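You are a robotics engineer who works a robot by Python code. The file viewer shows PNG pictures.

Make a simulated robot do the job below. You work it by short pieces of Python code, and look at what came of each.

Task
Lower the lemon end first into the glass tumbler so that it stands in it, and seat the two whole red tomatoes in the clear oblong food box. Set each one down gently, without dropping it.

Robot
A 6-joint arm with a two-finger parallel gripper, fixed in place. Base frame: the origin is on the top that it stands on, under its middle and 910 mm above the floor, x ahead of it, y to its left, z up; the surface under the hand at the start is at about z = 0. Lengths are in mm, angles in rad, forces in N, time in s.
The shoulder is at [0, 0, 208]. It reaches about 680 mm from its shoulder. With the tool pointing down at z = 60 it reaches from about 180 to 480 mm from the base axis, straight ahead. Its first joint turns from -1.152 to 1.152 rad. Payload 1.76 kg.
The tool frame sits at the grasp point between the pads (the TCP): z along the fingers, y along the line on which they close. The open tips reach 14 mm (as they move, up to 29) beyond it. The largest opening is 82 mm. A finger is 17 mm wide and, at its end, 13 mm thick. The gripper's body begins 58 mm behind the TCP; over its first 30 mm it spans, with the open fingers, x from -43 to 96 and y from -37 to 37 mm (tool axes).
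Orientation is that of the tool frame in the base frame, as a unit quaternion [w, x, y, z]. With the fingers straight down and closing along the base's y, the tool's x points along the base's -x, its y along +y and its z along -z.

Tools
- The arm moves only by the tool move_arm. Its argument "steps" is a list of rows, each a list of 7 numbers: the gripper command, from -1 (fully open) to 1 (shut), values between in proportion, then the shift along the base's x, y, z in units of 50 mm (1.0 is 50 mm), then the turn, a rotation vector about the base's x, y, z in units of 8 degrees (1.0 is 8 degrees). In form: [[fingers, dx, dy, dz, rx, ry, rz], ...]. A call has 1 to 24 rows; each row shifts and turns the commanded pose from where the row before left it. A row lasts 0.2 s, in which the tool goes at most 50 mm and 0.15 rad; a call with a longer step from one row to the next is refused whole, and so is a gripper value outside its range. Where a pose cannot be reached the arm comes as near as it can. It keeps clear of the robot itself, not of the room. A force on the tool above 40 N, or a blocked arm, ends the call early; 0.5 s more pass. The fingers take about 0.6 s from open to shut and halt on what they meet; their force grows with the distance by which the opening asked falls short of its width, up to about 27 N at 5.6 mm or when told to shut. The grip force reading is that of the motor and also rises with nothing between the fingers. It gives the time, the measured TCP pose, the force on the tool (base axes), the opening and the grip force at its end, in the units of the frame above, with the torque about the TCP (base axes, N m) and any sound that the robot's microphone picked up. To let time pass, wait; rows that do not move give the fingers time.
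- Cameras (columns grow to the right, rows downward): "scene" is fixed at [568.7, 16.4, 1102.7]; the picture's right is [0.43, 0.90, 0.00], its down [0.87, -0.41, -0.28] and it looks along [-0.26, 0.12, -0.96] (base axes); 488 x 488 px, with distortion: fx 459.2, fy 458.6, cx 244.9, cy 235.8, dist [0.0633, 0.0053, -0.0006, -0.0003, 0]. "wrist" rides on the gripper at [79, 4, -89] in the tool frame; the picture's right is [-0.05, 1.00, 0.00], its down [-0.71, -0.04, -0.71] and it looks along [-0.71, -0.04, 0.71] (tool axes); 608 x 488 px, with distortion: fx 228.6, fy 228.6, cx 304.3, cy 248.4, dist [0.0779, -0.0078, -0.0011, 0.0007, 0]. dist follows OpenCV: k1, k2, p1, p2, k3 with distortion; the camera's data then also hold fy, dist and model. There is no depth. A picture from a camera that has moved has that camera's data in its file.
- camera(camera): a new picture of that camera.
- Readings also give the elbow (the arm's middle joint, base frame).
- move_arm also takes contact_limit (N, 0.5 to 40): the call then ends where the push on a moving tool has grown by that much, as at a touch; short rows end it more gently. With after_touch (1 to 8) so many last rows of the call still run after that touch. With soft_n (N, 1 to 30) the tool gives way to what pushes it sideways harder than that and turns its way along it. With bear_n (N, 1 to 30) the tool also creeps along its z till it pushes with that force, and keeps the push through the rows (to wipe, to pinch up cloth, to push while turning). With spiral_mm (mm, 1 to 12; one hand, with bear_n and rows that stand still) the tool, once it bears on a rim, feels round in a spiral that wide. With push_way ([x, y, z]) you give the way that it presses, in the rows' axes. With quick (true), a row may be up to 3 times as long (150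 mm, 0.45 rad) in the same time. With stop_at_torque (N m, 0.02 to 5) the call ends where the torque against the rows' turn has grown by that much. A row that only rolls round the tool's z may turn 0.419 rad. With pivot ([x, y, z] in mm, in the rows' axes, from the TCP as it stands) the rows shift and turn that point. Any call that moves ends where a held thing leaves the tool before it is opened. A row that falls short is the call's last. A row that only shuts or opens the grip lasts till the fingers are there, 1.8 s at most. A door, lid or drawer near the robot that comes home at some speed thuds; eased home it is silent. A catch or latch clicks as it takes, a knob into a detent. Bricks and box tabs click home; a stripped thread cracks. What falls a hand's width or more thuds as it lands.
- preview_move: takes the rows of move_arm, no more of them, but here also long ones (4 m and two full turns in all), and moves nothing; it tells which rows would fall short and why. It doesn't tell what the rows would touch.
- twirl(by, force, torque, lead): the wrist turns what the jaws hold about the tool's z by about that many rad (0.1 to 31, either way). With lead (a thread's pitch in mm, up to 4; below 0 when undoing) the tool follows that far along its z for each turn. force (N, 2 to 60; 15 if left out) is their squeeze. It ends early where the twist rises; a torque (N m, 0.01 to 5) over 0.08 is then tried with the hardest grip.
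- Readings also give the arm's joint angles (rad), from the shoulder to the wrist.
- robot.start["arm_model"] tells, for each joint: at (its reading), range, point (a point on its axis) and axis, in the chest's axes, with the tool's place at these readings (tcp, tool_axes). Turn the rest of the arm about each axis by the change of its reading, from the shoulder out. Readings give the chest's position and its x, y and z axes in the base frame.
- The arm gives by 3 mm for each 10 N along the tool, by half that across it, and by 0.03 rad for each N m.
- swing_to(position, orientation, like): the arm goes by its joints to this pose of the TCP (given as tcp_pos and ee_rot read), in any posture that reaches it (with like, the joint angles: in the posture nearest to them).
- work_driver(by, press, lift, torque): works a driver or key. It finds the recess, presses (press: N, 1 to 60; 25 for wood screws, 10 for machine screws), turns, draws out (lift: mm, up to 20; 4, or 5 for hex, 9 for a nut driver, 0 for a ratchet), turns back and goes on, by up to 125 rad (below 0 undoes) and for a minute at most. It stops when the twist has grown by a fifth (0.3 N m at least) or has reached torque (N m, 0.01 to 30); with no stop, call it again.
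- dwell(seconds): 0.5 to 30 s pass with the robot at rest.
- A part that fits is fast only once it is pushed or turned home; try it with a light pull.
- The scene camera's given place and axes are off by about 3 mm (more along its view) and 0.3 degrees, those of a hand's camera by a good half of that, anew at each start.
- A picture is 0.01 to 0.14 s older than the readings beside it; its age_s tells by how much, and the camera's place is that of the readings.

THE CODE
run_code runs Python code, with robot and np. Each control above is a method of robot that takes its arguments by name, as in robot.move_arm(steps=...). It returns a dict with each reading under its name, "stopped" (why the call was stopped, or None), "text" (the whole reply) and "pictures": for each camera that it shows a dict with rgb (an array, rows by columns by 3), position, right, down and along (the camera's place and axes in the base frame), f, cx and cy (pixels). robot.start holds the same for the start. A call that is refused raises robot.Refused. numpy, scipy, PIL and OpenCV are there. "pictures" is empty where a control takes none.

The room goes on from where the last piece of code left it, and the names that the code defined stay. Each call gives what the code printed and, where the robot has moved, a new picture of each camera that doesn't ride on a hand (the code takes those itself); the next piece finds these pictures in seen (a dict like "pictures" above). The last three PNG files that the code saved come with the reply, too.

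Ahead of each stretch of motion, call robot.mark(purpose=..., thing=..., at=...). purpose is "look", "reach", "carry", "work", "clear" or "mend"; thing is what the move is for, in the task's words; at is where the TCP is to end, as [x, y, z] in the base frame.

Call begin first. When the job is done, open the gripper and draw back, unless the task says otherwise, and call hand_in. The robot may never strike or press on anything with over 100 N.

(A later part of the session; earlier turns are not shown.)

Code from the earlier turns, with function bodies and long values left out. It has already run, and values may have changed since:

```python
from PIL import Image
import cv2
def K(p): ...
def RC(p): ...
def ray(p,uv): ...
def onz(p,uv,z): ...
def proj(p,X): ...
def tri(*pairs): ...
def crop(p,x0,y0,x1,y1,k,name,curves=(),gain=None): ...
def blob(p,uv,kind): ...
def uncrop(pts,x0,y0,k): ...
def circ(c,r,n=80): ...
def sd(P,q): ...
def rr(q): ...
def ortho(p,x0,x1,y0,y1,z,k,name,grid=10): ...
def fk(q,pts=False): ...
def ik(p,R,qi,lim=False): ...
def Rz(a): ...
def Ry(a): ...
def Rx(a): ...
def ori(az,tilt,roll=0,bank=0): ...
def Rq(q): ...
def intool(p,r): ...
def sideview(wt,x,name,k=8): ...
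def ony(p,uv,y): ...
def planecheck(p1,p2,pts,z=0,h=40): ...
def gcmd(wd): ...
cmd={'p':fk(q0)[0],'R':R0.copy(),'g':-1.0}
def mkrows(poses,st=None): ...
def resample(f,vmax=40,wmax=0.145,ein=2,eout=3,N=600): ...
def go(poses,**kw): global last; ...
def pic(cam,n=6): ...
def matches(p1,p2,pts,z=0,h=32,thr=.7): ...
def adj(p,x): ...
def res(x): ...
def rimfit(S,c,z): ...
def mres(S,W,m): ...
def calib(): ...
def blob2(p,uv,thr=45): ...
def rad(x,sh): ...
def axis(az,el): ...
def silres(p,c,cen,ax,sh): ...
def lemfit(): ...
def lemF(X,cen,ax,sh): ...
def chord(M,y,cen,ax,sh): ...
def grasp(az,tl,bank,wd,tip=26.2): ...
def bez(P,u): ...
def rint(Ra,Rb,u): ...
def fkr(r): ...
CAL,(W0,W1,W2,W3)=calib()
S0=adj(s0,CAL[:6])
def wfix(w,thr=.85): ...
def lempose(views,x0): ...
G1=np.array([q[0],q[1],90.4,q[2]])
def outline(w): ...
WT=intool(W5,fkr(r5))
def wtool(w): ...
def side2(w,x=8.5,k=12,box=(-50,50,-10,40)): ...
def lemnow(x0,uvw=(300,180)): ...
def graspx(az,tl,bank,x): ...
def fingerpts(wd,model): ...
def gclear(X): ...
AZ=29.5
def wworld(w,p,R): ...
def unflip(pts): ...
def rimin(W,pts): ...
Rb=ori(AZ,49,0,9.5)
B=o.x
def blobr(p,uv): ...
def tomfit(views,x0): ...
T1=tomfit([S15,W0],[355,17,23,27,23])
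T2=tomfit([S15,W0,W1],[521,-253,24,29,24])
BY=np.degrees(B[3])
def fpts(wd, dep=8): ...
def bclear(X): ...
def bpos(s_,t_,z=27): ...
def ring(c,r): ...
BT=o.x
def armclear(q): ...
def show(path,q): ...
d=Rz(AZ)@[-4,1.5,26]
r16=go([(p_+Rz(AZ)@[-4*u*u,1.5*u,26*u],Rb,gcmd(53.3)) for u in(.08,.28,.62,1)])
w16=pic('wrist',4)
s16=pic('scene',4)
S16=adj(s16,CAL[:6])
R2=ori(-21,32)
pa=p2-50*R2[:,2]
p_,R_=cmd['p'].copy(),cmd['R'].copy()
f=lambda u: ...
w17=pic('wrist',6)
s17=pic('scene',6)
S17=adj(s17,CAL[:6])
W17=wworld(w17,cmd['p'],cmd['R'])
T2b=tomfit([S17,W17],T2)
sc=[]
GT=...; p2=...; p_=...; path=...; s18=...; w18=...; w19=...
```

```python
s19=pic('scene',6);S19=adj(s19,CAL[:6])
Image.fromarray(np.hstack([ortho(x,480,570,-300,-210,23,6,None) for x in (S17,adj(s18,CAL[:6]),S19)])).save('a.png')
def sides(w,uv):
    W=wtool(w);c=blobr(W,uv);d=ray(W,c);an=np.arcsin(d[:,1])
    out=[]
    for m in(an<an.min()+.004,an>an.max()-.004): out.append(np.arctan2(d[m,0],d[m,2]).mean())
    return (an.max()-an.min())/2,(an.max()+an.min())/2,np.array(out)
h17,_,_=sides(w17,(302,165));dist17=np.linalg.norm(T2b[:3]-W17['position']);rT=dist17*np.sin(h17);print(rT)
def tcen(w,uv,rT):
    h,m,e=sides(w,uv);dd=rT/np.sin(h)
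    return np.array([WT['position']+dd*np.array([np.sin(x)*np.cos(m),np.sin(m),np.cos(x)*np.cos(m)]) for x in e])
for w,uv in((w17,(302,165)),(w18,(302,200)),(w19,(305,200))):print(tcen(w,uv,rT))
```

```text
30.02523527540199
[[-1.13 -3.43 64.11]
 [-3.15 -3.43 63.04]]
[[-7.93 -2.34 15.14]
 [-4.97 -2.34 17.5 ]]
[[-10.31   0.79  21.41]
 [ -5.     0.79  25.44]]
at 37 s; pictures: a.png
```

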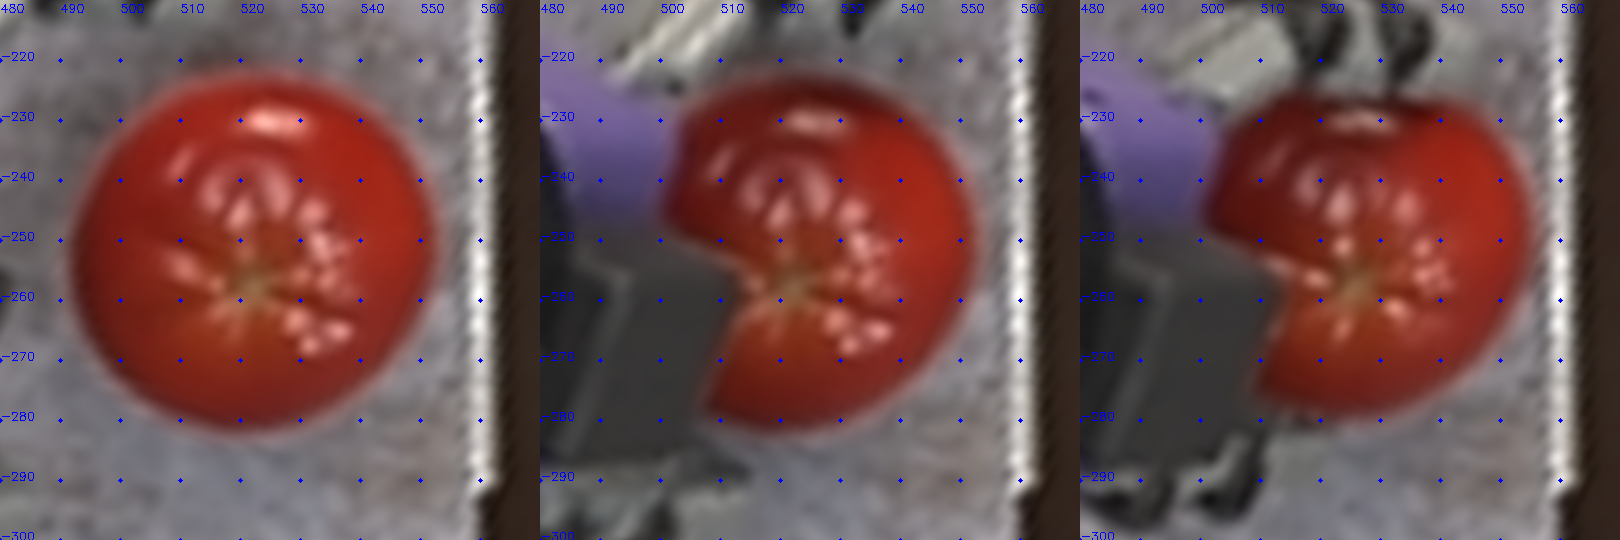

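```python
cT2=np.array([-2,-1,19.5])
RB2=ori(BY+90-33,20);cB2=bpos(29,2,27);pB2=cB2-RB2@cT2
robot.mark(purpose='carry',thing='red tomato',at=pB2.tolist())
p_=cmd['p'].copy()
r20=go([(p_+np.array([-6*u*u,3*u*u,18*u]),R2,GT) for u in(.2,.55,1)])
w20=pic('wrist',3)
Image.fromarray(np.hstack([crop(x,180,130,430,330,3,None) for x in (w19,w20)])).save('w.png')
pa=pB2+[0,0,66];p_,R_=cmd['p'].copy(),cmd['R'].copy()
f=lambda u:(bez([p_,p_+[-40,60,110],pa+[120,-130,35],pa],u),ori(-21+(BY+57+21)*(u*.5+.5*u*u*(3-2*u)),32-12*u),GT)
path=resample(f,vmax=42,ein=2,eout=3);show(path+[(pB2,RB2,0)],r20['joint angles'])
print(len(path),robot.preview_move(steps=mkrows(path+[(pB2,RB2,GT)]))['text'])
```

```text
time_s: 37.8
tcp_pos: [510.1, -246.5, 54.1]
ee_rot: [0.27, 0.174, 0.945, -0.051]
contact_force: [0.3, 0.4, -1.1]
moment: [0.0, 0.03, -0.01]
grip_width: 55.5
gripper_force: 8.8
joint angles: [0.478, 1.157, 0.0, 0.749, -0.077, 0.682, -0.049]
elbow: [196.9, -100.9, 277.5]
joints allow a turn about the tool's z of: [2.967, -2.967]
chest position: [0.4, 0.3, 207.4]
chest axes: [[1.0, 0.0, 0.0], [0.0, 1.0, 0.0], [0.0, 0.0, 1.0]]
cmd [ 510.43 -246.35   54.52] fk [ 510.43 -246.5    53.49] rot err [-0.1   0.13  0.09]
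[ 506.3  -239.06   65.24] [ 0.47  1.09  0.    0.83 -0.09  0.67 -0.06] 0.0 bottle 34 cam [ 394.58 -199.74   74.57] elbow [192. -98. 292.]
[ 498.34 -219.82   82.66] [ 0.46  0.97  0.    0.97 -0.12  0.67 -0.09] 0.0 bottle 46 cam [ 384.46 -187.74   93.53] elbow [184. -91. 316.]
[ 487.27 -185.18  101.09] [ 0.43  0.83  0.    1.14 -0.16  0.66 -0.12] 0.0 bottle 59 cam [ 370.9  -164.94  113.93] elbow [171. -77. 344.]
[ 476.88 -147.75  113.65] [ 0.38  0.72  0.    1.28 -0.19  0.65 -0.16] 0.0 bottle 68 cam [ 359.24 -139.65  128.18] elbow [159. -63. 364.]
[ 466.81 -109.18  122.49] [ 0.32  0.63  0.    1.39 -0.21  0.64 -0.19] 0.0 bottle 75 cam [ 349.15 -113.15  138.54] elbow [148. -49. 379.]
[456.8  -70.08 128.75] [ 0.25  0.56  0.    1.48 -0.22  0.64 -0.21] 0.0 bottle 80 cam [340.35 -85.89 146.22] elbow [139. -35. 390.]
[446.68 -30.75 133.09] [ 0.17  0.5   0.    1.55 -0.23  0.65 -0.23] 0.0 bottle 84 cam [332.58 -58.02 151.89] elbow [130. -23. 398.]
[436.31   8.65 135.9 ] [ 0.09  0.45  0.    1.6  -0.23  0.65 -0.24] 0.0 bottle 87 cam [325.63 -29.61 155.99] elbow [123. -11. 404.]
[425.56  48.03 137.44] [-0.    0.42  0.    1.63 -0.23  0.66 -0.25] 0.0 bottle 89 cam [319.3   -0.65 158.78] elbow [118.   1. 407.]
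[414.3   87.29 137.88] [-0.1   0.41  0.    1.65 -0.22  0.66 -0.25] 0.0 bottle 90 cam [313.35  28.85 160.46] elbow [114.  12. 409.]
[402.39 126.36 137.34] [-0.2   0.41  0.    1.65 -0.22  0.67 -0.25] 0.0 bottle 91 cam [307.54  58.89 161.14] elbow [112.  23. 409.]
[389.67 165.14 135.87] [-0.3   0.42  0.    1.63 -0.21  0.69 -0.24] 0.0 bottle 92 cam [301.57  89.46 160.92] elbow [112.  35. 407.]
[375.91 203.52 133.51] [-0.4   0.45  0.    1.6  -0.2   0.7  -0.24] 0.0 bottle 92 cam [295.11 120.49 159.83] elbow [113.  48. 404.]
[360.84 241.34 130.26] [-0.5   0.49  0.    1.55 -0.19  0.72 -0.23] 0.0 bottle 92 cam [287.71 151.87 157.89] elbow [114.  63. 400.]
[344.03 278.33 126.08] [-0.6   0.53  0.    1.49 -0.19  0.75 -0.22] 0.0 bottle 93 cam [278.77 183.38 155.08] elbow [115.  78. 393.]
[324.89 314.02 120.85] [-0.69  0.59  0.    1.42 -0.18  0.77 -0.21] 0.0 bottle 93 cam [267.41 214.6  151.32] elbow [114.  95. 385.]
[308.44 339.42 116.14] [-0.77  0.63  0.    1.37 -0.17  0.79 -0.2 ] 0.0 bottle 94 cam [256.52 237.35 147.8 ] elbow [113. 108. 379.]
[296.16 355.33 112.57] [-0.81  0.66  0.    1.34 -0.16  0.8  -0.19] 0.0 bottle 94 cam [247.67 251.85 145.07] elbow [111. 117. 375.]
[289.54 362.86 110.64] [-0.84  0.67  0.    1.32 -0.15  0.81 -0.18] 0.0 bottle 94 cam [242.64 258.79 143.58] elbow [109. 121. 373.]
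[289.54 362.86  44.64] [-0.84  0.8   0.    1.39 -0.13  0.62 -0.22] 0.0 bottle 92 cam [242.64 258.79  77.58] elbow [122. 136. 351.]
19 every row is in reach
at 38 s; pictures: scene, w.png
```

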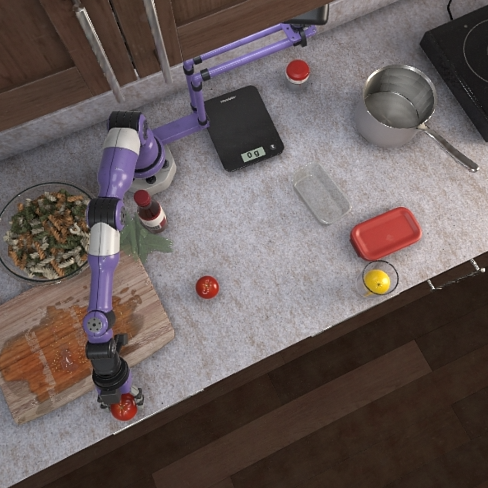

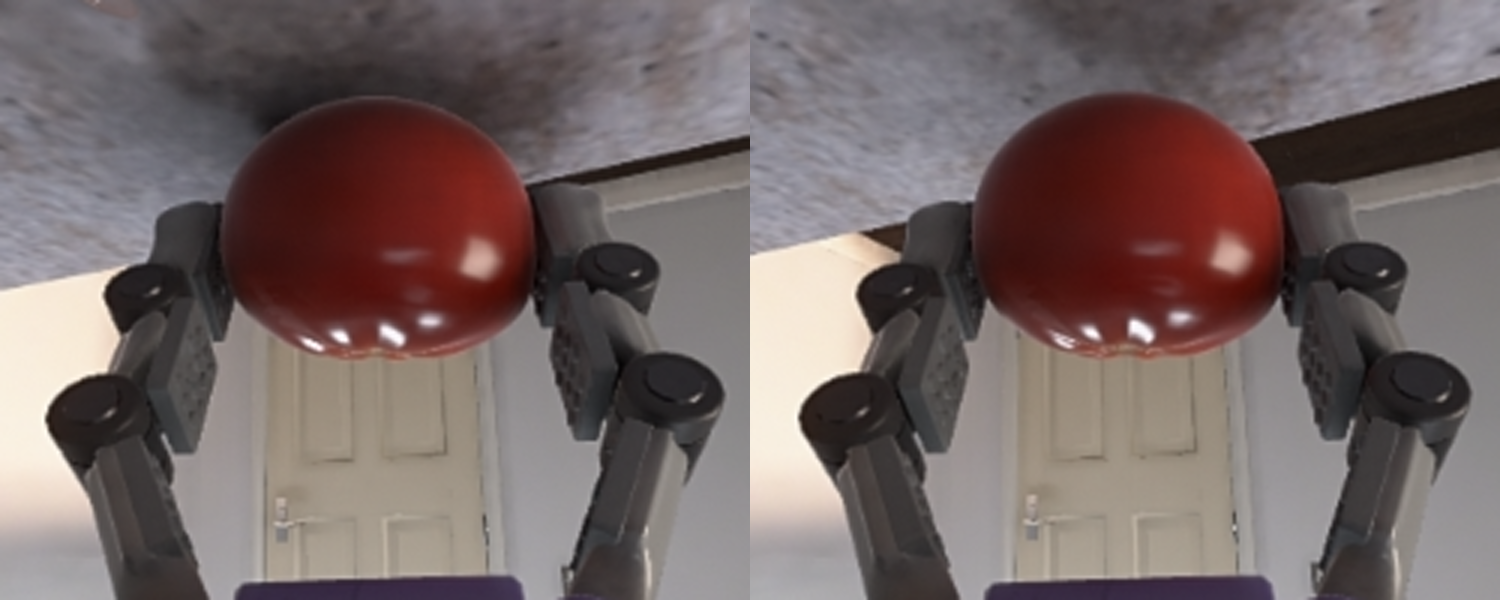

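```python
def tbox(w):
    c=blobr(w,(305,200));return np.array([c[:,0].min(),c[:,0].max(),c[:,1].min(),c[:,1].max()])
rd=robot.dwell(seconds=0.5);w20b=pic('wrist',3)
print(rd['grip_width'],rd['gripper_force'],tbox(w19),tbox(w20),tbox(w20b))
df=lambda a,b:np.abs(a['rgb'][150:260,230:380].astype(float)-b['rgb'][150:260,230:380]).mean()
print(df(w19,w20),df(w20,w20b))
if df(w20,w20b)<2 and rd['grip_width']>55:
    robot.mark(purpose='carry',thing='red tomato',at=pB2.tolist())
    r21=go(path);w21=pic('wrist',6);s21=pic('scene',6);S21=adj(s21,CAL[:6]);print(tbox(w21))
    W21=wworld(w21,cmd['p'],cmd['R'])
    Bb=B.copy();Bb[2]=4;Bb[4:]-=7.5
    crop(W21,0,0,608,330,2,'w.png',[rr(B),rr(Bb)]);crop(S21,270,140,380,250,9,'a.png',[rr(B)]);
```

```text
55.5 8.7 [260.88 358.88 166.12 249.62] [260.38 359.12 161.12 249.38] [260.38 357.88 161.38 249.38]
17.267474747474747 1.3494141414141414
time_s: 42.6
tcp_pos: [289.3, 363.0, 111.3]
ee_rot: [0.148, -0.533, 0.828, 0.094]
contact_force: [0.6, 0.0, -1.0]
moment: [0.01, -0.01, 0.0]
grip_width: 55.5
gripper_force: 9.3
joint angles: [-0.838, 0.667, 0.0, 1.326, -0.148, 0.803, -0.183]
elbow: [109.2, 122.1, 375.3]
joints allow a turn about the tool's z of: [3.142, -2.793]
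chest position: [0.4, 0.3, 207.4]
chest axes: [[1.0, 0.0, 0.0], [0.0, 1.0, 0.0], [0.0, 0.0, 1.0]]
cmd [289.54 362.86 110.64] fk [290.3  363.4  111.37] rot err [ 0.12 -0.19 -0.22]
[251.12 356.62 161.12 251.88]
at 43 s; pictures: scene, w.png, a.png
```

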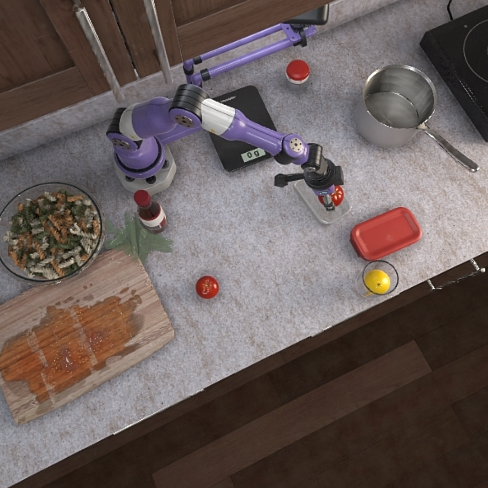

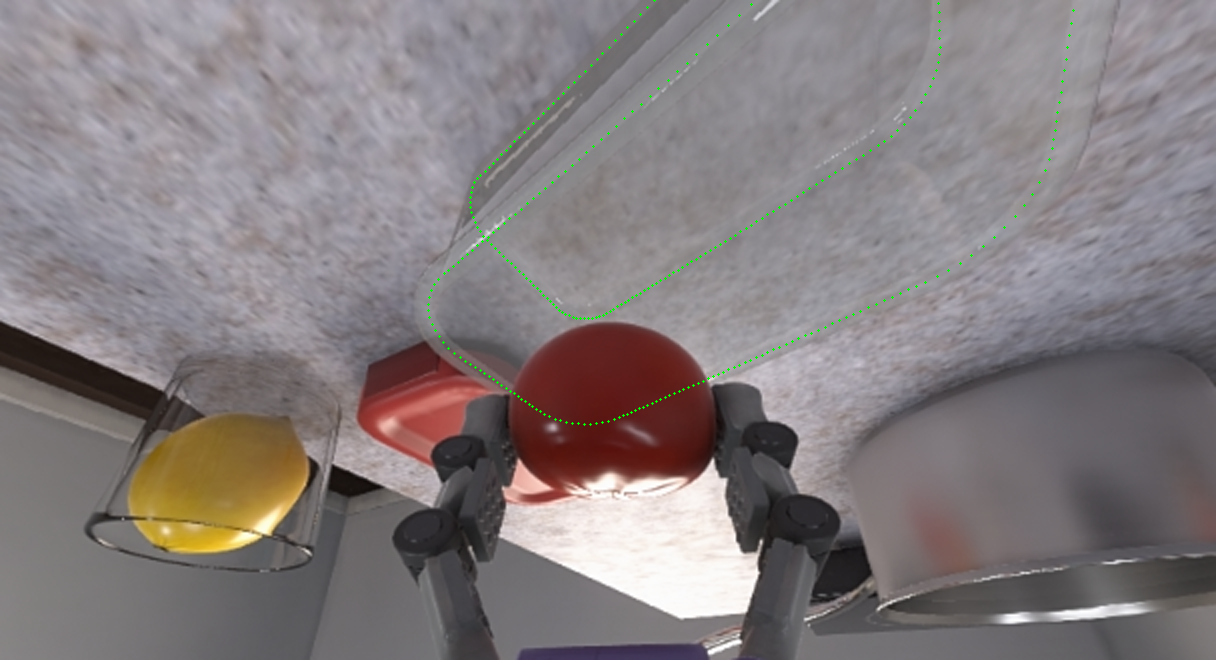

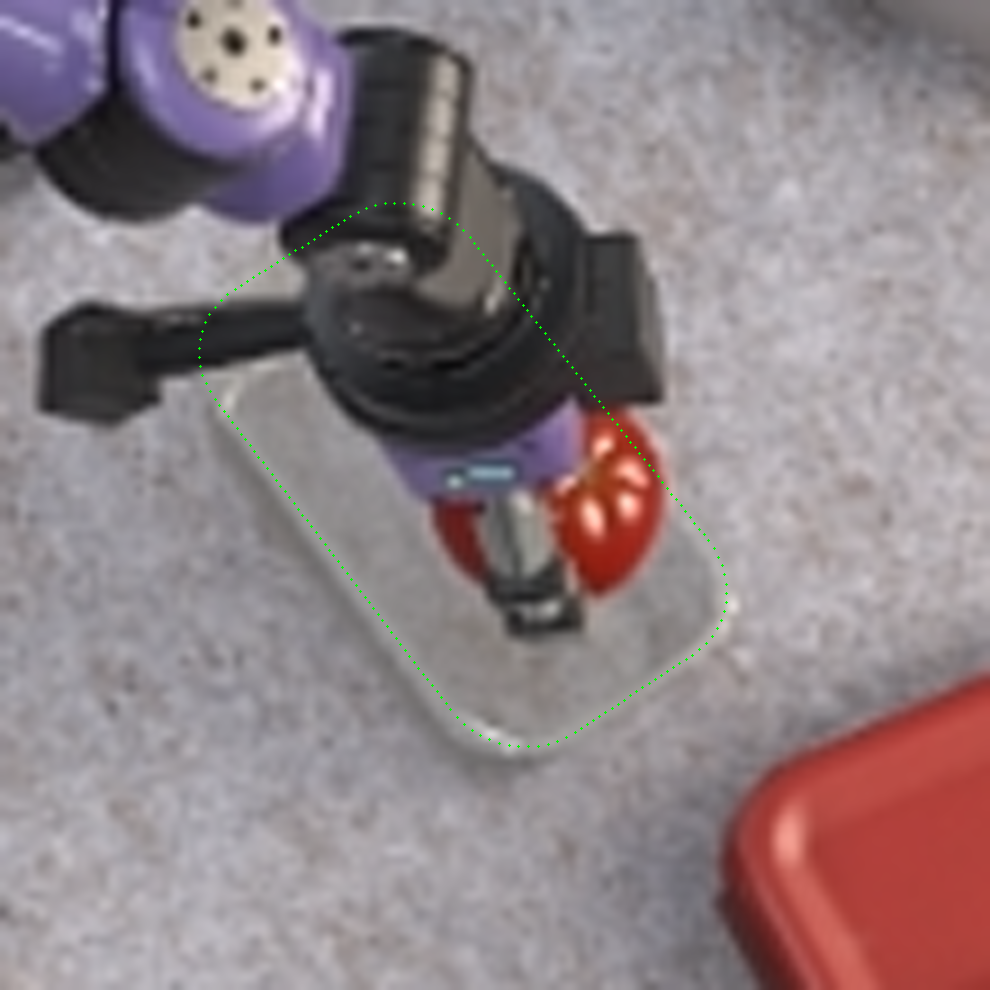

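```python
def boxview(W,z,k=6,gain=3):
    o=dict(W);M=Rz(-BY);o['position']=M@(W['position']-[B[0],B[1],0])
    for kk in('right','down','along'):o[kk]=M@W[kk]
    o['rgb']=np.clip((W['rgb'].astype(float)-145)*gain+140,0,255).astype(np.uint8)
    return ortho(o,-100,100,-60,60,z,k,None)
Image.fromarray(np.vstack([boxview(W21,B[2]),boxview(S17,B[2])])).save('a.png')
Image.fromarray(np.vstack([boxview(W21,4),boxview(W0,B[2])])).save('b.png')
for s2 in(29,30,31,32):
    print(s2,[(phi,t2,round(float(min(bclear(bpos(s2,t2)+(fpts(60.5,2.5)+[2,0,0])@ori(BY+90+phi,20).T),bclear(ring(bpos(s2,t2),30)))),1)) for phi in(-33,-37) for t2 in(2,3,4,5)])
```

```text
29 [(-33, 2, 0.7), (-33, 3, 1.7), (-33, 4, 2.7), (-33, 5, 3.1), (-37, 2, -0.9), (-37, 3, 0.1), (-37, 4, 1.1), (-37, 5, 2.1)]
30 [(-33, 2, 0.5), (-33, 3, 1.5), (-33, 4, 2.5), (-33, 5, 3.1), (-37, 2, -0.9), (-37, 3, 0.1), (-37, 4, 1.1), (-37, 5, 2.1)]
31 [(-33, 2, 0.3), (-33, 3, 1.3), (-33, 4, 2.2), (-33, 5, 2.4), (-37, 2, -1.0), (-37, 3, -0.0), (-37, 4, 1.0), (-37, 5, 2.0)]
32 [(-33, 2, 0.0), (-33, 3, 1.0), (-33, 4, 1.4), (-33, 5, 1.4), (-37, 2, -1.1), (-37, 3, -0.1), (-37, 4, 0.8), (-37, 5, 1.8)]
at 43 s; pictures: a.png, b.png
```

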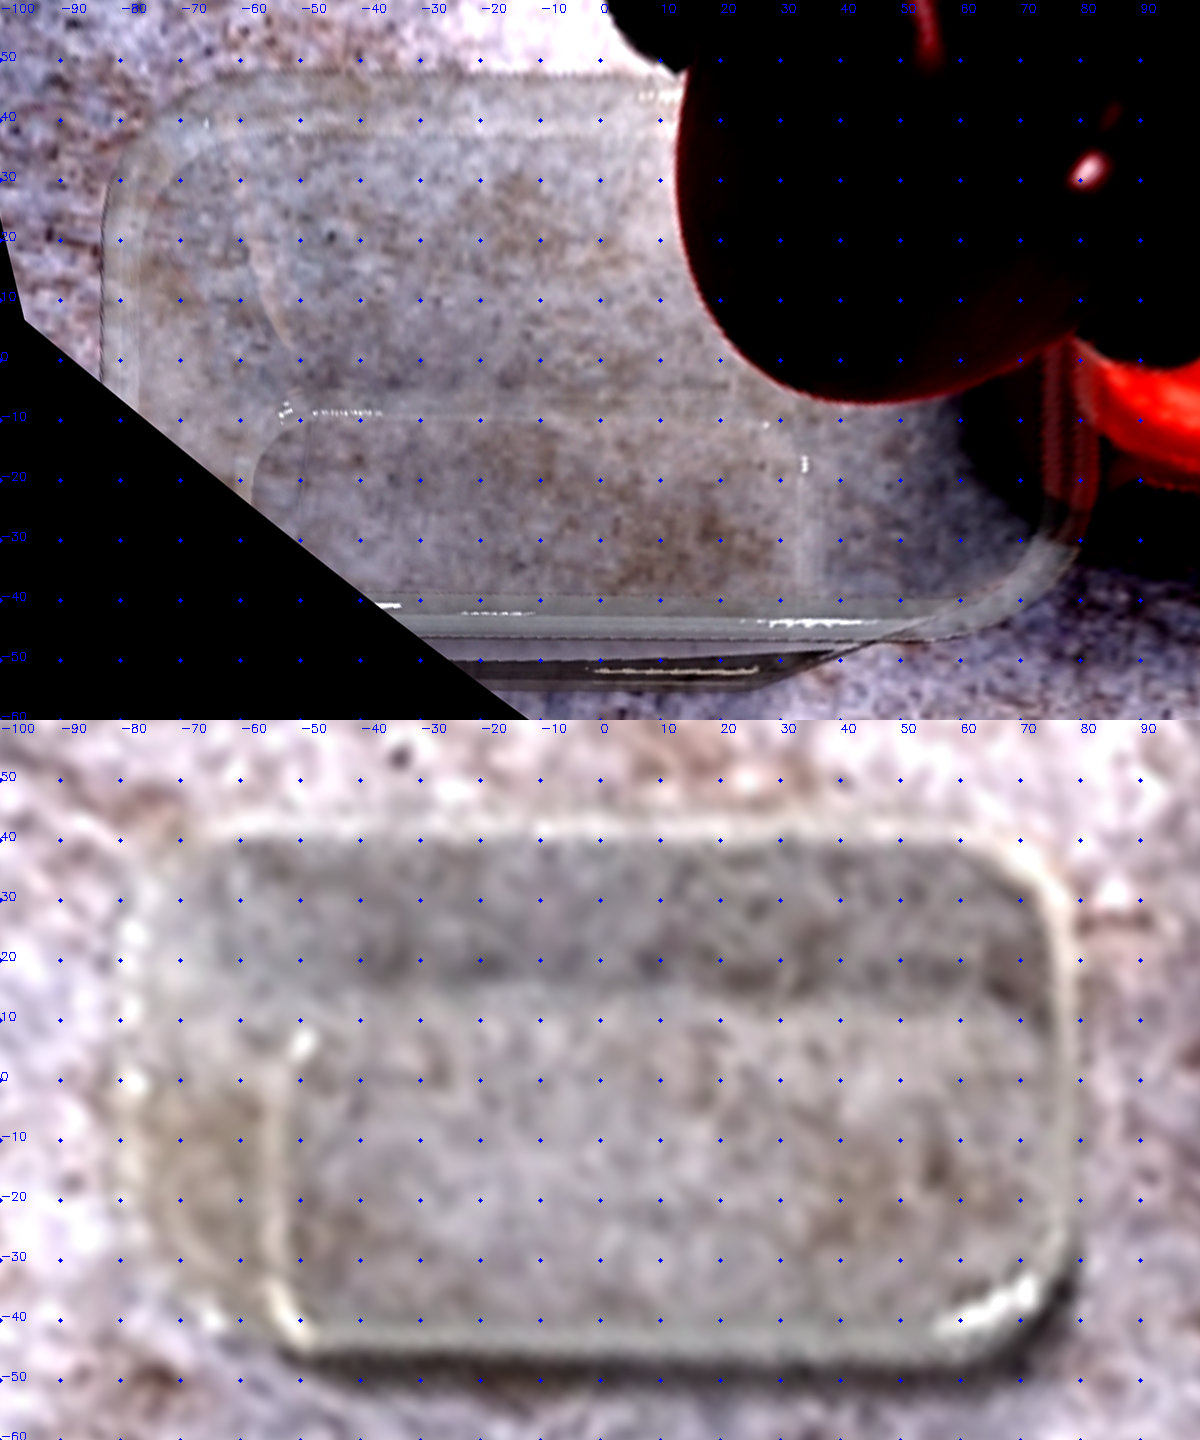

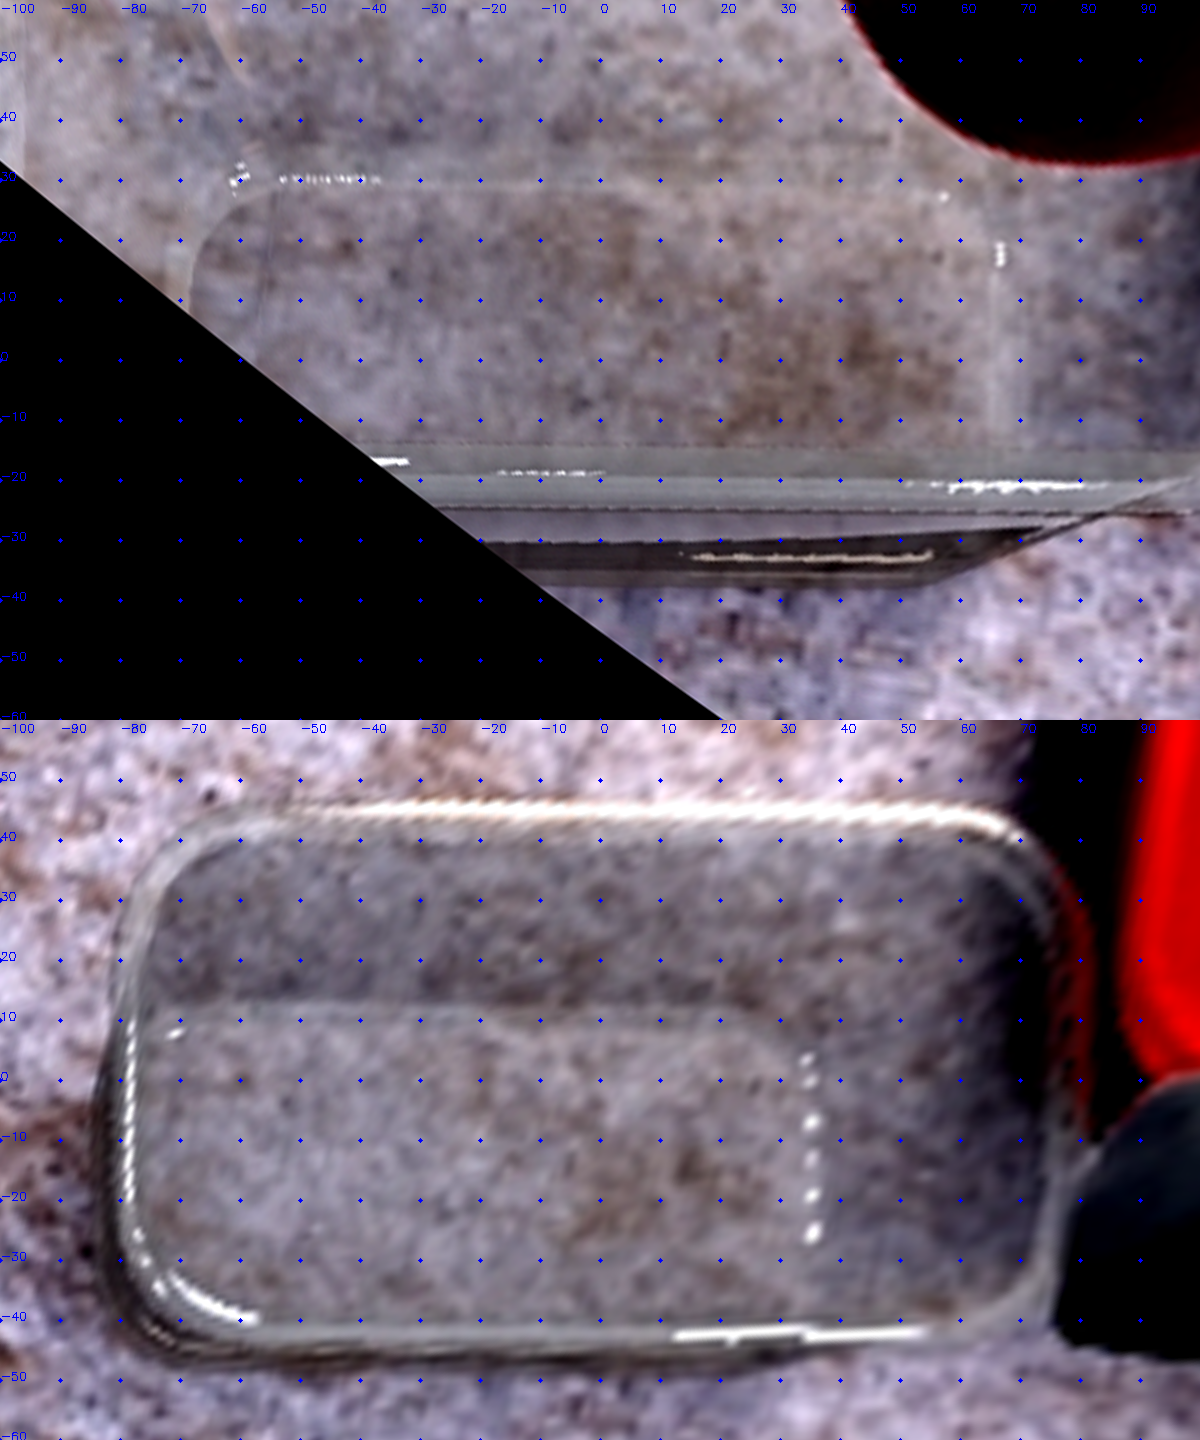

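```python
RB2=ori(BY+90-32,17);cB2=bpos(29.5,4.3,27);pB2=cB2-RB2@cT2
print(bclear(cB2+(fpts(60.5,2.5)+[2,0,0])@RB2.T),bclear(ring(cB2,30)))
robot.mark(purpose='carry',thing='red tomato',at=pB2.tolist())
c_=cmd['p']+cmd['R']@cT2;R_=cmd['R'].copy();path=[]
for z,u in((88,.25),(78,.6),(66,.9),(55,1),(47,1),(42,1)):
    R=rint(R_,RB2,u);c=c_+(cB2-c_)*u;c[2]=z;path.append((c-R@cT2,R,GT))
r22=go(path)
if not r22['stopped'] and np.linalg.norm(np.array(r22['contact_force'])-[0,0,-1])<2:
    r23=go([(pB2+[0,0,z-27],RB2,GT) for z in(38.5,35.5,33,31.3,30,29,28,27,26,25,24,23,22)],contact_limit=2.0)
w23=pic('wrist',4);s23=pic('scene',4);S23=adj(s23,CAL[:6])
pf,Rf=fk(np.array(last['joint angles']));print('centre',pf+Rf@cT2)
crop(wworld(w23,pf,Rf),0,0,608,330,2,'w.png',[rr(B)]);crop(S23,270,140,380,250,9,'a.png',[rr(B)]);
```

```text
3.457461366868868 3.829660844062463
time_s: 44.2
tcp_pos: [290.5, 365.9, 61.0]
ee_rot: [0.125, -0.543, 0.826, 0.082]
contact_force: [-0.2, 0.5, -0.3]
moment: [-0.03, 0.01, -0.02]
grip_width: 55.5
gripper_force: 9.2
joint angles: [-0.848, 0.806, 0.0, 1.292, -0.126, 0.752, -0.215]
elbow: [120.6, 138.5, 349.7]
joints allow a turn about the tool's z of: [3.142, -2.793]
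chest position: [0.4, 0.3, 207.4]
chest axes: [[1.0, 0.0, 0.0], [0.0, 1.0, 0.0], [0.0, 0.0, 1.0]]
cmd [290.19 366.    60.06] fk [290.57 365.9   59.49] rot err [ 0.18 -0.09 -0.1 ]
time_s: 46.7
tcp_pos: [289.6, 366.0, 46.3]
ee_rot: [0.125, -0.543, 0.826, 0.082]
contact_force: [-0.9, -0.2, 0.6]
moment: [-0.04, 0.04, 0.06]
grip_width: 56.1
gripper_force: 8.8
joint angles: [-0.848, 0.834, 0.0, 1.302, -0.122, 0.714, -0.22]
elbow: [126.4, 141.2, 342.9]
joints allow a turn about the tool's z of: [3.142, -2.793]
chest position: [0.4, 0.3, 207.4]
chest axes: [[1.0, 0.0, 0.0], [0.0, 1.0, 0.0], [0.0, 0.0, 1.0]]
stopped in row 10: the force on the tool changed by as much as was asked; the commanded pose now lies on the row's line, as far along as the tool got
cmd [289.6 366.   46.3] fk [290.6  365.68  45.73] rot err [0. 0. 0.]
centre [294.58 372.35  27.7 ]
at 47 s; pictures: scene, w.png, a.png
```

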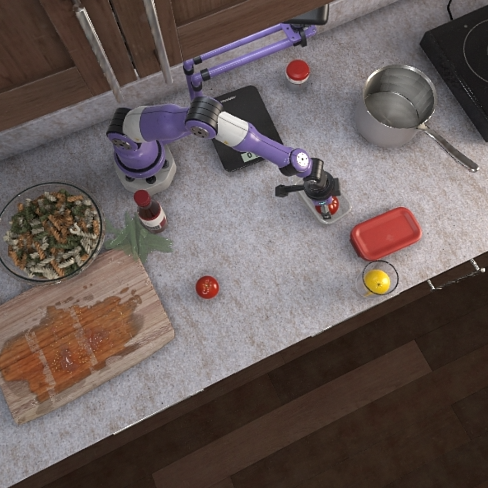

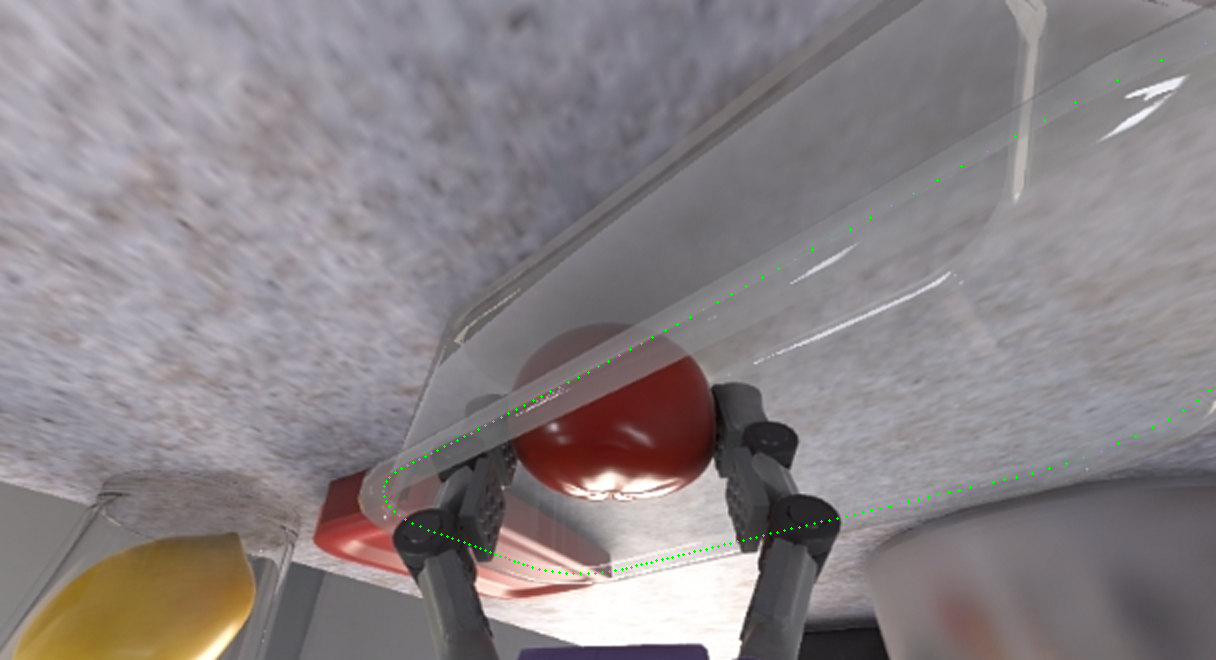

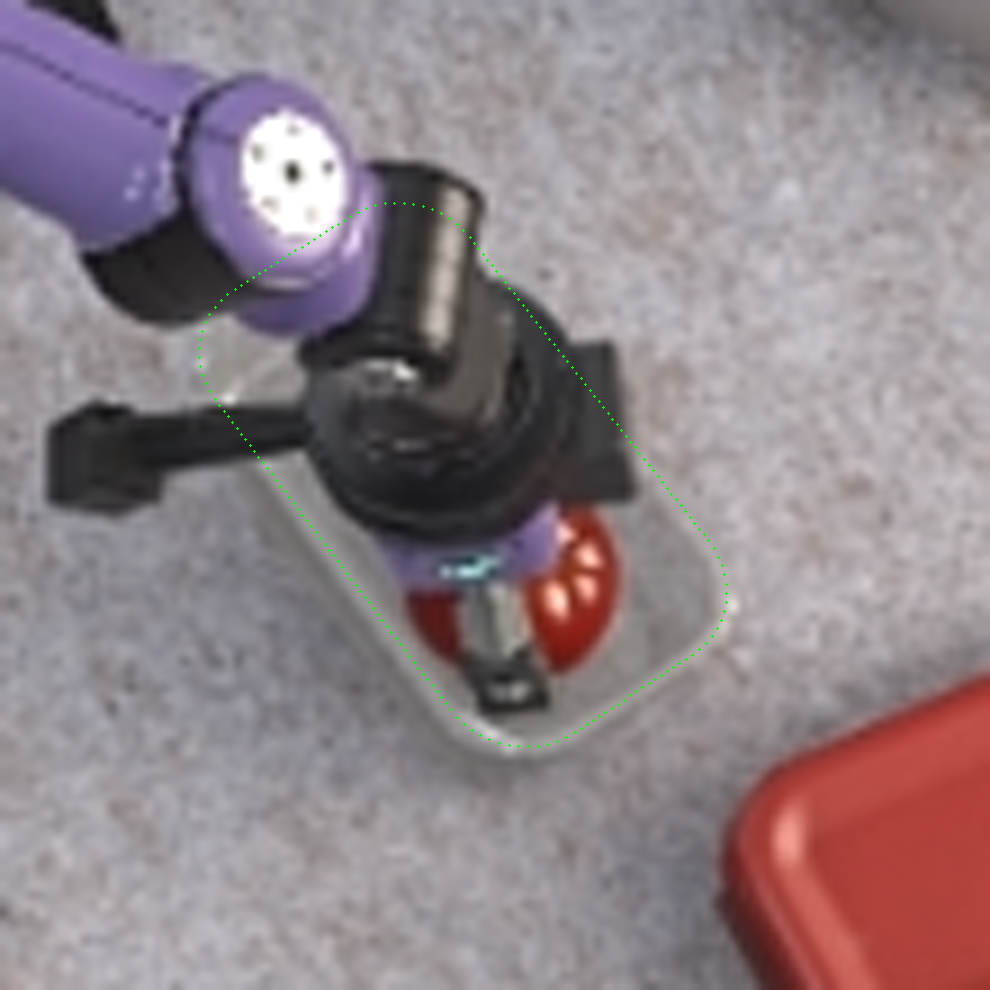

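```python
cmd['p']=np.array([pB2[0],pB2[1],45.7]);cmd['R']=RB2.copy();p_=cmd['p'].copy()
robot.mark(purpose='clear',thing='red tomato',at=(p_+[0,0,55]).tolist())
r24=go([(p_,RB2,gcmd(61.5))]*2)
if r24['grip_width']>59.5 and r24['gripper_force']<2:
    r25=go([(p_+[0,0,z],RB2,gcmd(61.5)) for z in(5,16,34,55)])
w25=pic('wrist',4);s25=pic('scene',4);S25=adj(s25,CAL[:6])
crop(wworld(w25,cmd['p'],cmd['R']),0,0,608,330,2,'w.png',[rr(B)]);
T1=tomfit([S25,W0],T1)
R1=ori(8,5);p1=np.array([T1[0],T1[1],24.5])-R1@[0,-1.3,14.5];pa=p1+[0,0,50]
p_=cmd['p'].copy()
f=lambda u:(bez([p_,p_+[25,-45,65],pa+[0,70,75],pa],u),rint(RB2,R1,u*.5+.5*u*u*(3-2*u)),gcmd(67))
path=resample(f,vmax=42,ein=2,eout=3);show(path+[(p1,R1,0)],last['joint angles'])
print(len(path),robot.preview_move(steps=mkrows(path+[(p1,R1,gcmd(67))]))['text'])
```

```text
time_s: 48.4
tcp_pos: [289.7, 366.1, 46.6]
ee_rot: [0.124, -0.543, 0.826, 0.082]
contact_force: [0.7, -0.4, -0.3]
mean force: [-0.04, -0.26, 0.33]
moment: [0.0, 0.03, 0.01]
grip_width: 61.7
gripper_force: 0.0
joint angles: [-0.848, 0.838, 0.0, 1.293, -0.12, 0.724, -0.22]
elbow: [126.4, 141.2, 342.9]
joints allow a turn about the tool's z of: [3.142, -2.793]
chest position: [0.4, 0.3, 207.4]
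chest axes: [[1.0, 0.0, 0.0], [0.0, 1.0, 0.0], [0.0, 0.0, 1.0]]
cmd [290.19 366.    45.7 ] fk [291.15 365.48  45.78] rot err [ 0.11  0.   -0.09]
time_s: 49.6
tcp_pos: [290.1, 365.5, 100.9]
ee_rot: [0.124, -0.543, 0.826, 0.082]
contact_force: [-0.6, -0.6, -0.1]
moment: [-0.02, -0.07, 0.02]
grip_width: 61.7
gripper_force: 0.1
joint angles: [-0.846, 0.735, 0.0, 1.241, -0.143, 0.878, -0.192]
elbow: [113.6, 127.5, 357.8]
joints allow a turn about the tool's z of: [3.142, -2.793]
chest position: [0.4, 0.3, 207.4]
chest axes: [[1.0, 0.0, 0.0], [0.0, 1.0, 0.0], [0.0, 0.0, 1.0]]
cmd [290.19 366.   100.7 ] fk [290.36 365.34 100.4 ] rot err [ 0.11  0.   -0.09]
[355.93  17.07  22.77  27.27  22.67] 0.3091610233546831
[294.16 357.6  110.21] [-0.83  0.71  0.    1.25 -0.14  0.91 -0.18] 0.0 bottle 93 cam [246.93 255.99 149.72] elbow [114. 125. 366.]
[301.57 336.39 124.37] [-0.79  0.64  0.    1.29 -0.14  0.94 -0.15] 0.0 bottle 94 cam [247.8  238.72 165.4 ] elbow [112. 113. 377.]
[311.39 300.03 137.48] [-0.72  0.56  0.    1.37 -0.13  0.96 -0.11] 0.0 bottle 94 cam [247.68 209.71 181.06] elbow [108.  94. 390.]
[320.05 261.7  144.53] [-0.64  0.48  0.    1.46 -0.12  0.98 -0.08] 0.0 bottle 95 cam [247.18 180.04 190.77] elbow [103.  77. 400.]
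[327.83 222.63 147.32] [-0.55  0.42  0.    1.53 -0.11  0.99 -0.06] 0.0 bottle 95 cam [246.95 150.66 196.25] elbow [100.  62. 408.]
[334.88 183.32 146.54] [-0.46  0.38  0.    1.6  -0.09  0.99 -0.05] 0.0 bottle 95 cam [247.28 121.84 198.13] elbow [ 97.  48. 412.]
[341.2  144.12 142.31] [-0.37  0.35  0.    1.65 -0.08  0.99 -0.05] 0.0 bottle 95 cam [248.28  93.64 196.47] elbow [ 96.  37. 415.]
[346.72 105.39 134.29] [-0.27  0.35  0.    1.68 -0.06  0.98 -0.05] 0.0 bottle 94 cam [249.9   66.14 190.87] elbow [ 99.  27. 416.]
[351.19  67.83 121.55] [-0.17  0.36  0.    1.71 -0.04  0.95 -0.06] 0.0 bottle 93 cam [251.88  39.59 180.33] elbow [104.  18. 414.]
[353.54  41.35 107.78] [-0.1   0.39  0.    1.73 -0.03  0.92 -0.07] 0.0 bottle 91 cam [253.21  20.78 168.  ] elbow [111.  12. 411.]
[354.38  25.35  95.89] [-0.06  0.42  0.    1.74 -0.02  0.89 -0.08] 0.0 bottle 89 cam [253.72   9.26 156.92] elbow [116.   8. 408.]
[354.5   18.18  88.94] [-0.04  0.43  0.    1.75 -0.01  0.87 -0.09] 0.0 bottle 89 cam [253.75   4.02 150.31] elbow [120.   6. 406.]
[354.5   18.18  38.94] [-0.04  0.56  0.    1.79 -0.01  0.71 -0.09] 0.0 bottle 82 cam [253.75   4.02 100.31] elbow [143.   7. 390.]
12 every row is in reach
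at 50 s; pictures: scene, w.png
```

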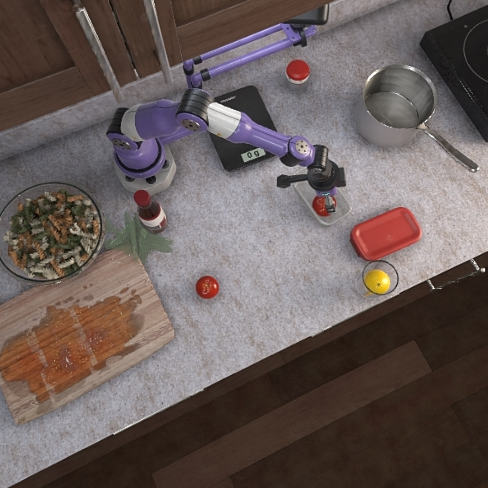

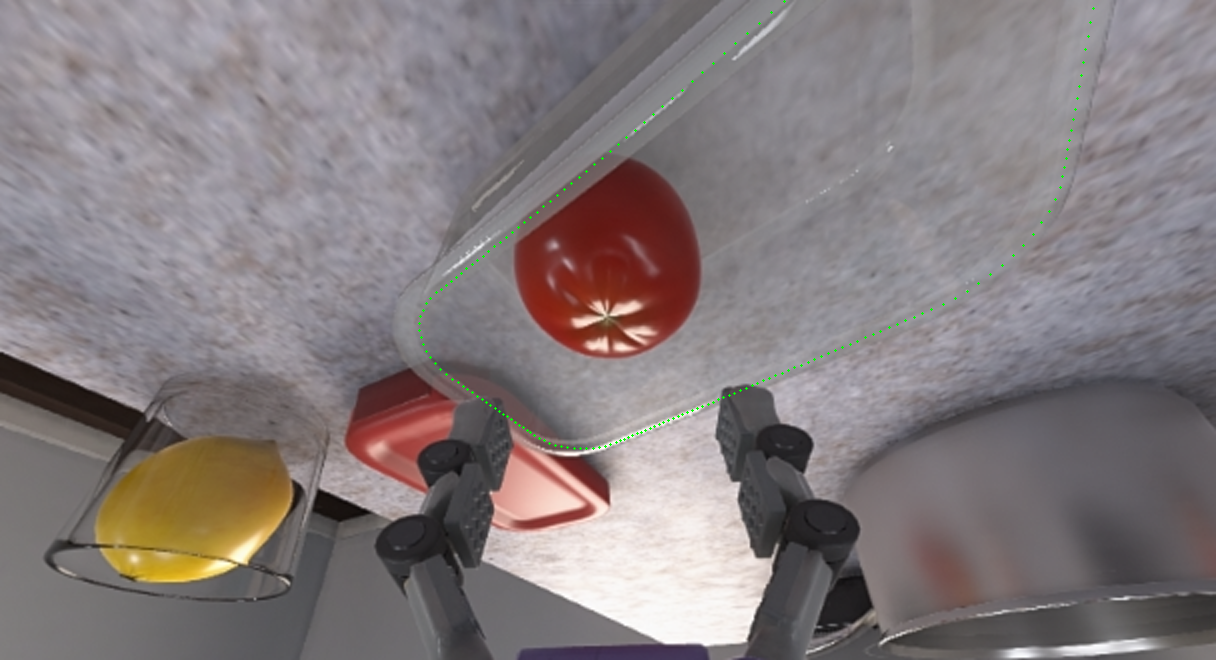

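```python
W25=wworld(w25,cmd['p'],cmd['R'])
R1=ori(8,0);p1=np.array([T1[0],T1[1],24.5])-R1@[0,-1.3,14.5];pa=p1+[0,0,45]
f=lambda u:(bez([p_,p_+[25,-45,45],pa+[0,70,60],pa],u),rint(RB2,R1,u*.5+.5*u*u*(3-2*u)),gcmd(66))
path=resample(f,vmax=42,ein=2,eout=3)
t=robot.preview_move(steps=mkrows(path+[(p1,R1,gcmd(66))]))['text'];print(t)
if t.startswith('every'):
    robot.mark(purpose='reach',thing='red tomato',at=p1.tolist())
    r26=go(path);w26=pic('wrist',4);s26=pic('scene',8);S26=adj(s26,CAL[:6]);W26=wworld(w26,cmd['p'],cmd['R'])
    T1b=tomfit([S25,W26],T1)
    T2n=tomfit([S26],np.array([*cB2[:2],26,30,26]));print(Rz(-BY)@(T2n[:3]-bpos(0,0,0)))
    Image.fromarray(np.vstack([boxview(S26,B[2],gain=2),boxview(S26,28,gain=1)])).save('a.png')
    Image.fromarray(np.vstack([boxview(W25,B[2],gain=2),boxview(W25,28,gain=1)])).save('b.png')
    crop(W26,0,0,608,330,2,'w.png');
```

```text
every row is in reach
time_s: 52.3
tcp_pos: [356.2, 18.8, 83.9]
ee_rot: [-0.001, -0.071, 0.997, -0.002]
contact_force: [-0.1, -0.4, -0.7]
moment: [-0.01, 0.04, 0.05]
grip_width: 65.7
gripper_force: 0.0
joint angles: [-0.054, 0.518, 0.0, 1.637, 0.005, 0.988, -0.094]
elbow: [136.7, 6.4, 397.4]
joints allow a turn about the tool's z of: [2.967, -2.793]
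chest position: [0.4, 0.3, 207.4]
chest axes: [[1.0, 0.0, 0.0], [0.0, 1.0, 0.0], [0.0, 0.0, 1.0]]
cmd [355.75  18.36  84.  ] fk [357.11  18.7   83.96] rot err [-0.24  0.1   0.15]
[356.45  14.43  21.78  28.17  21.79] 0.28324693068282514
[289.52 366.29  25.81  29.54  25.81] 0.2571246801953819
[24.01 -1.23 25.81]
at 52 s; pictures: scene, a.png, b.png, w.png
```

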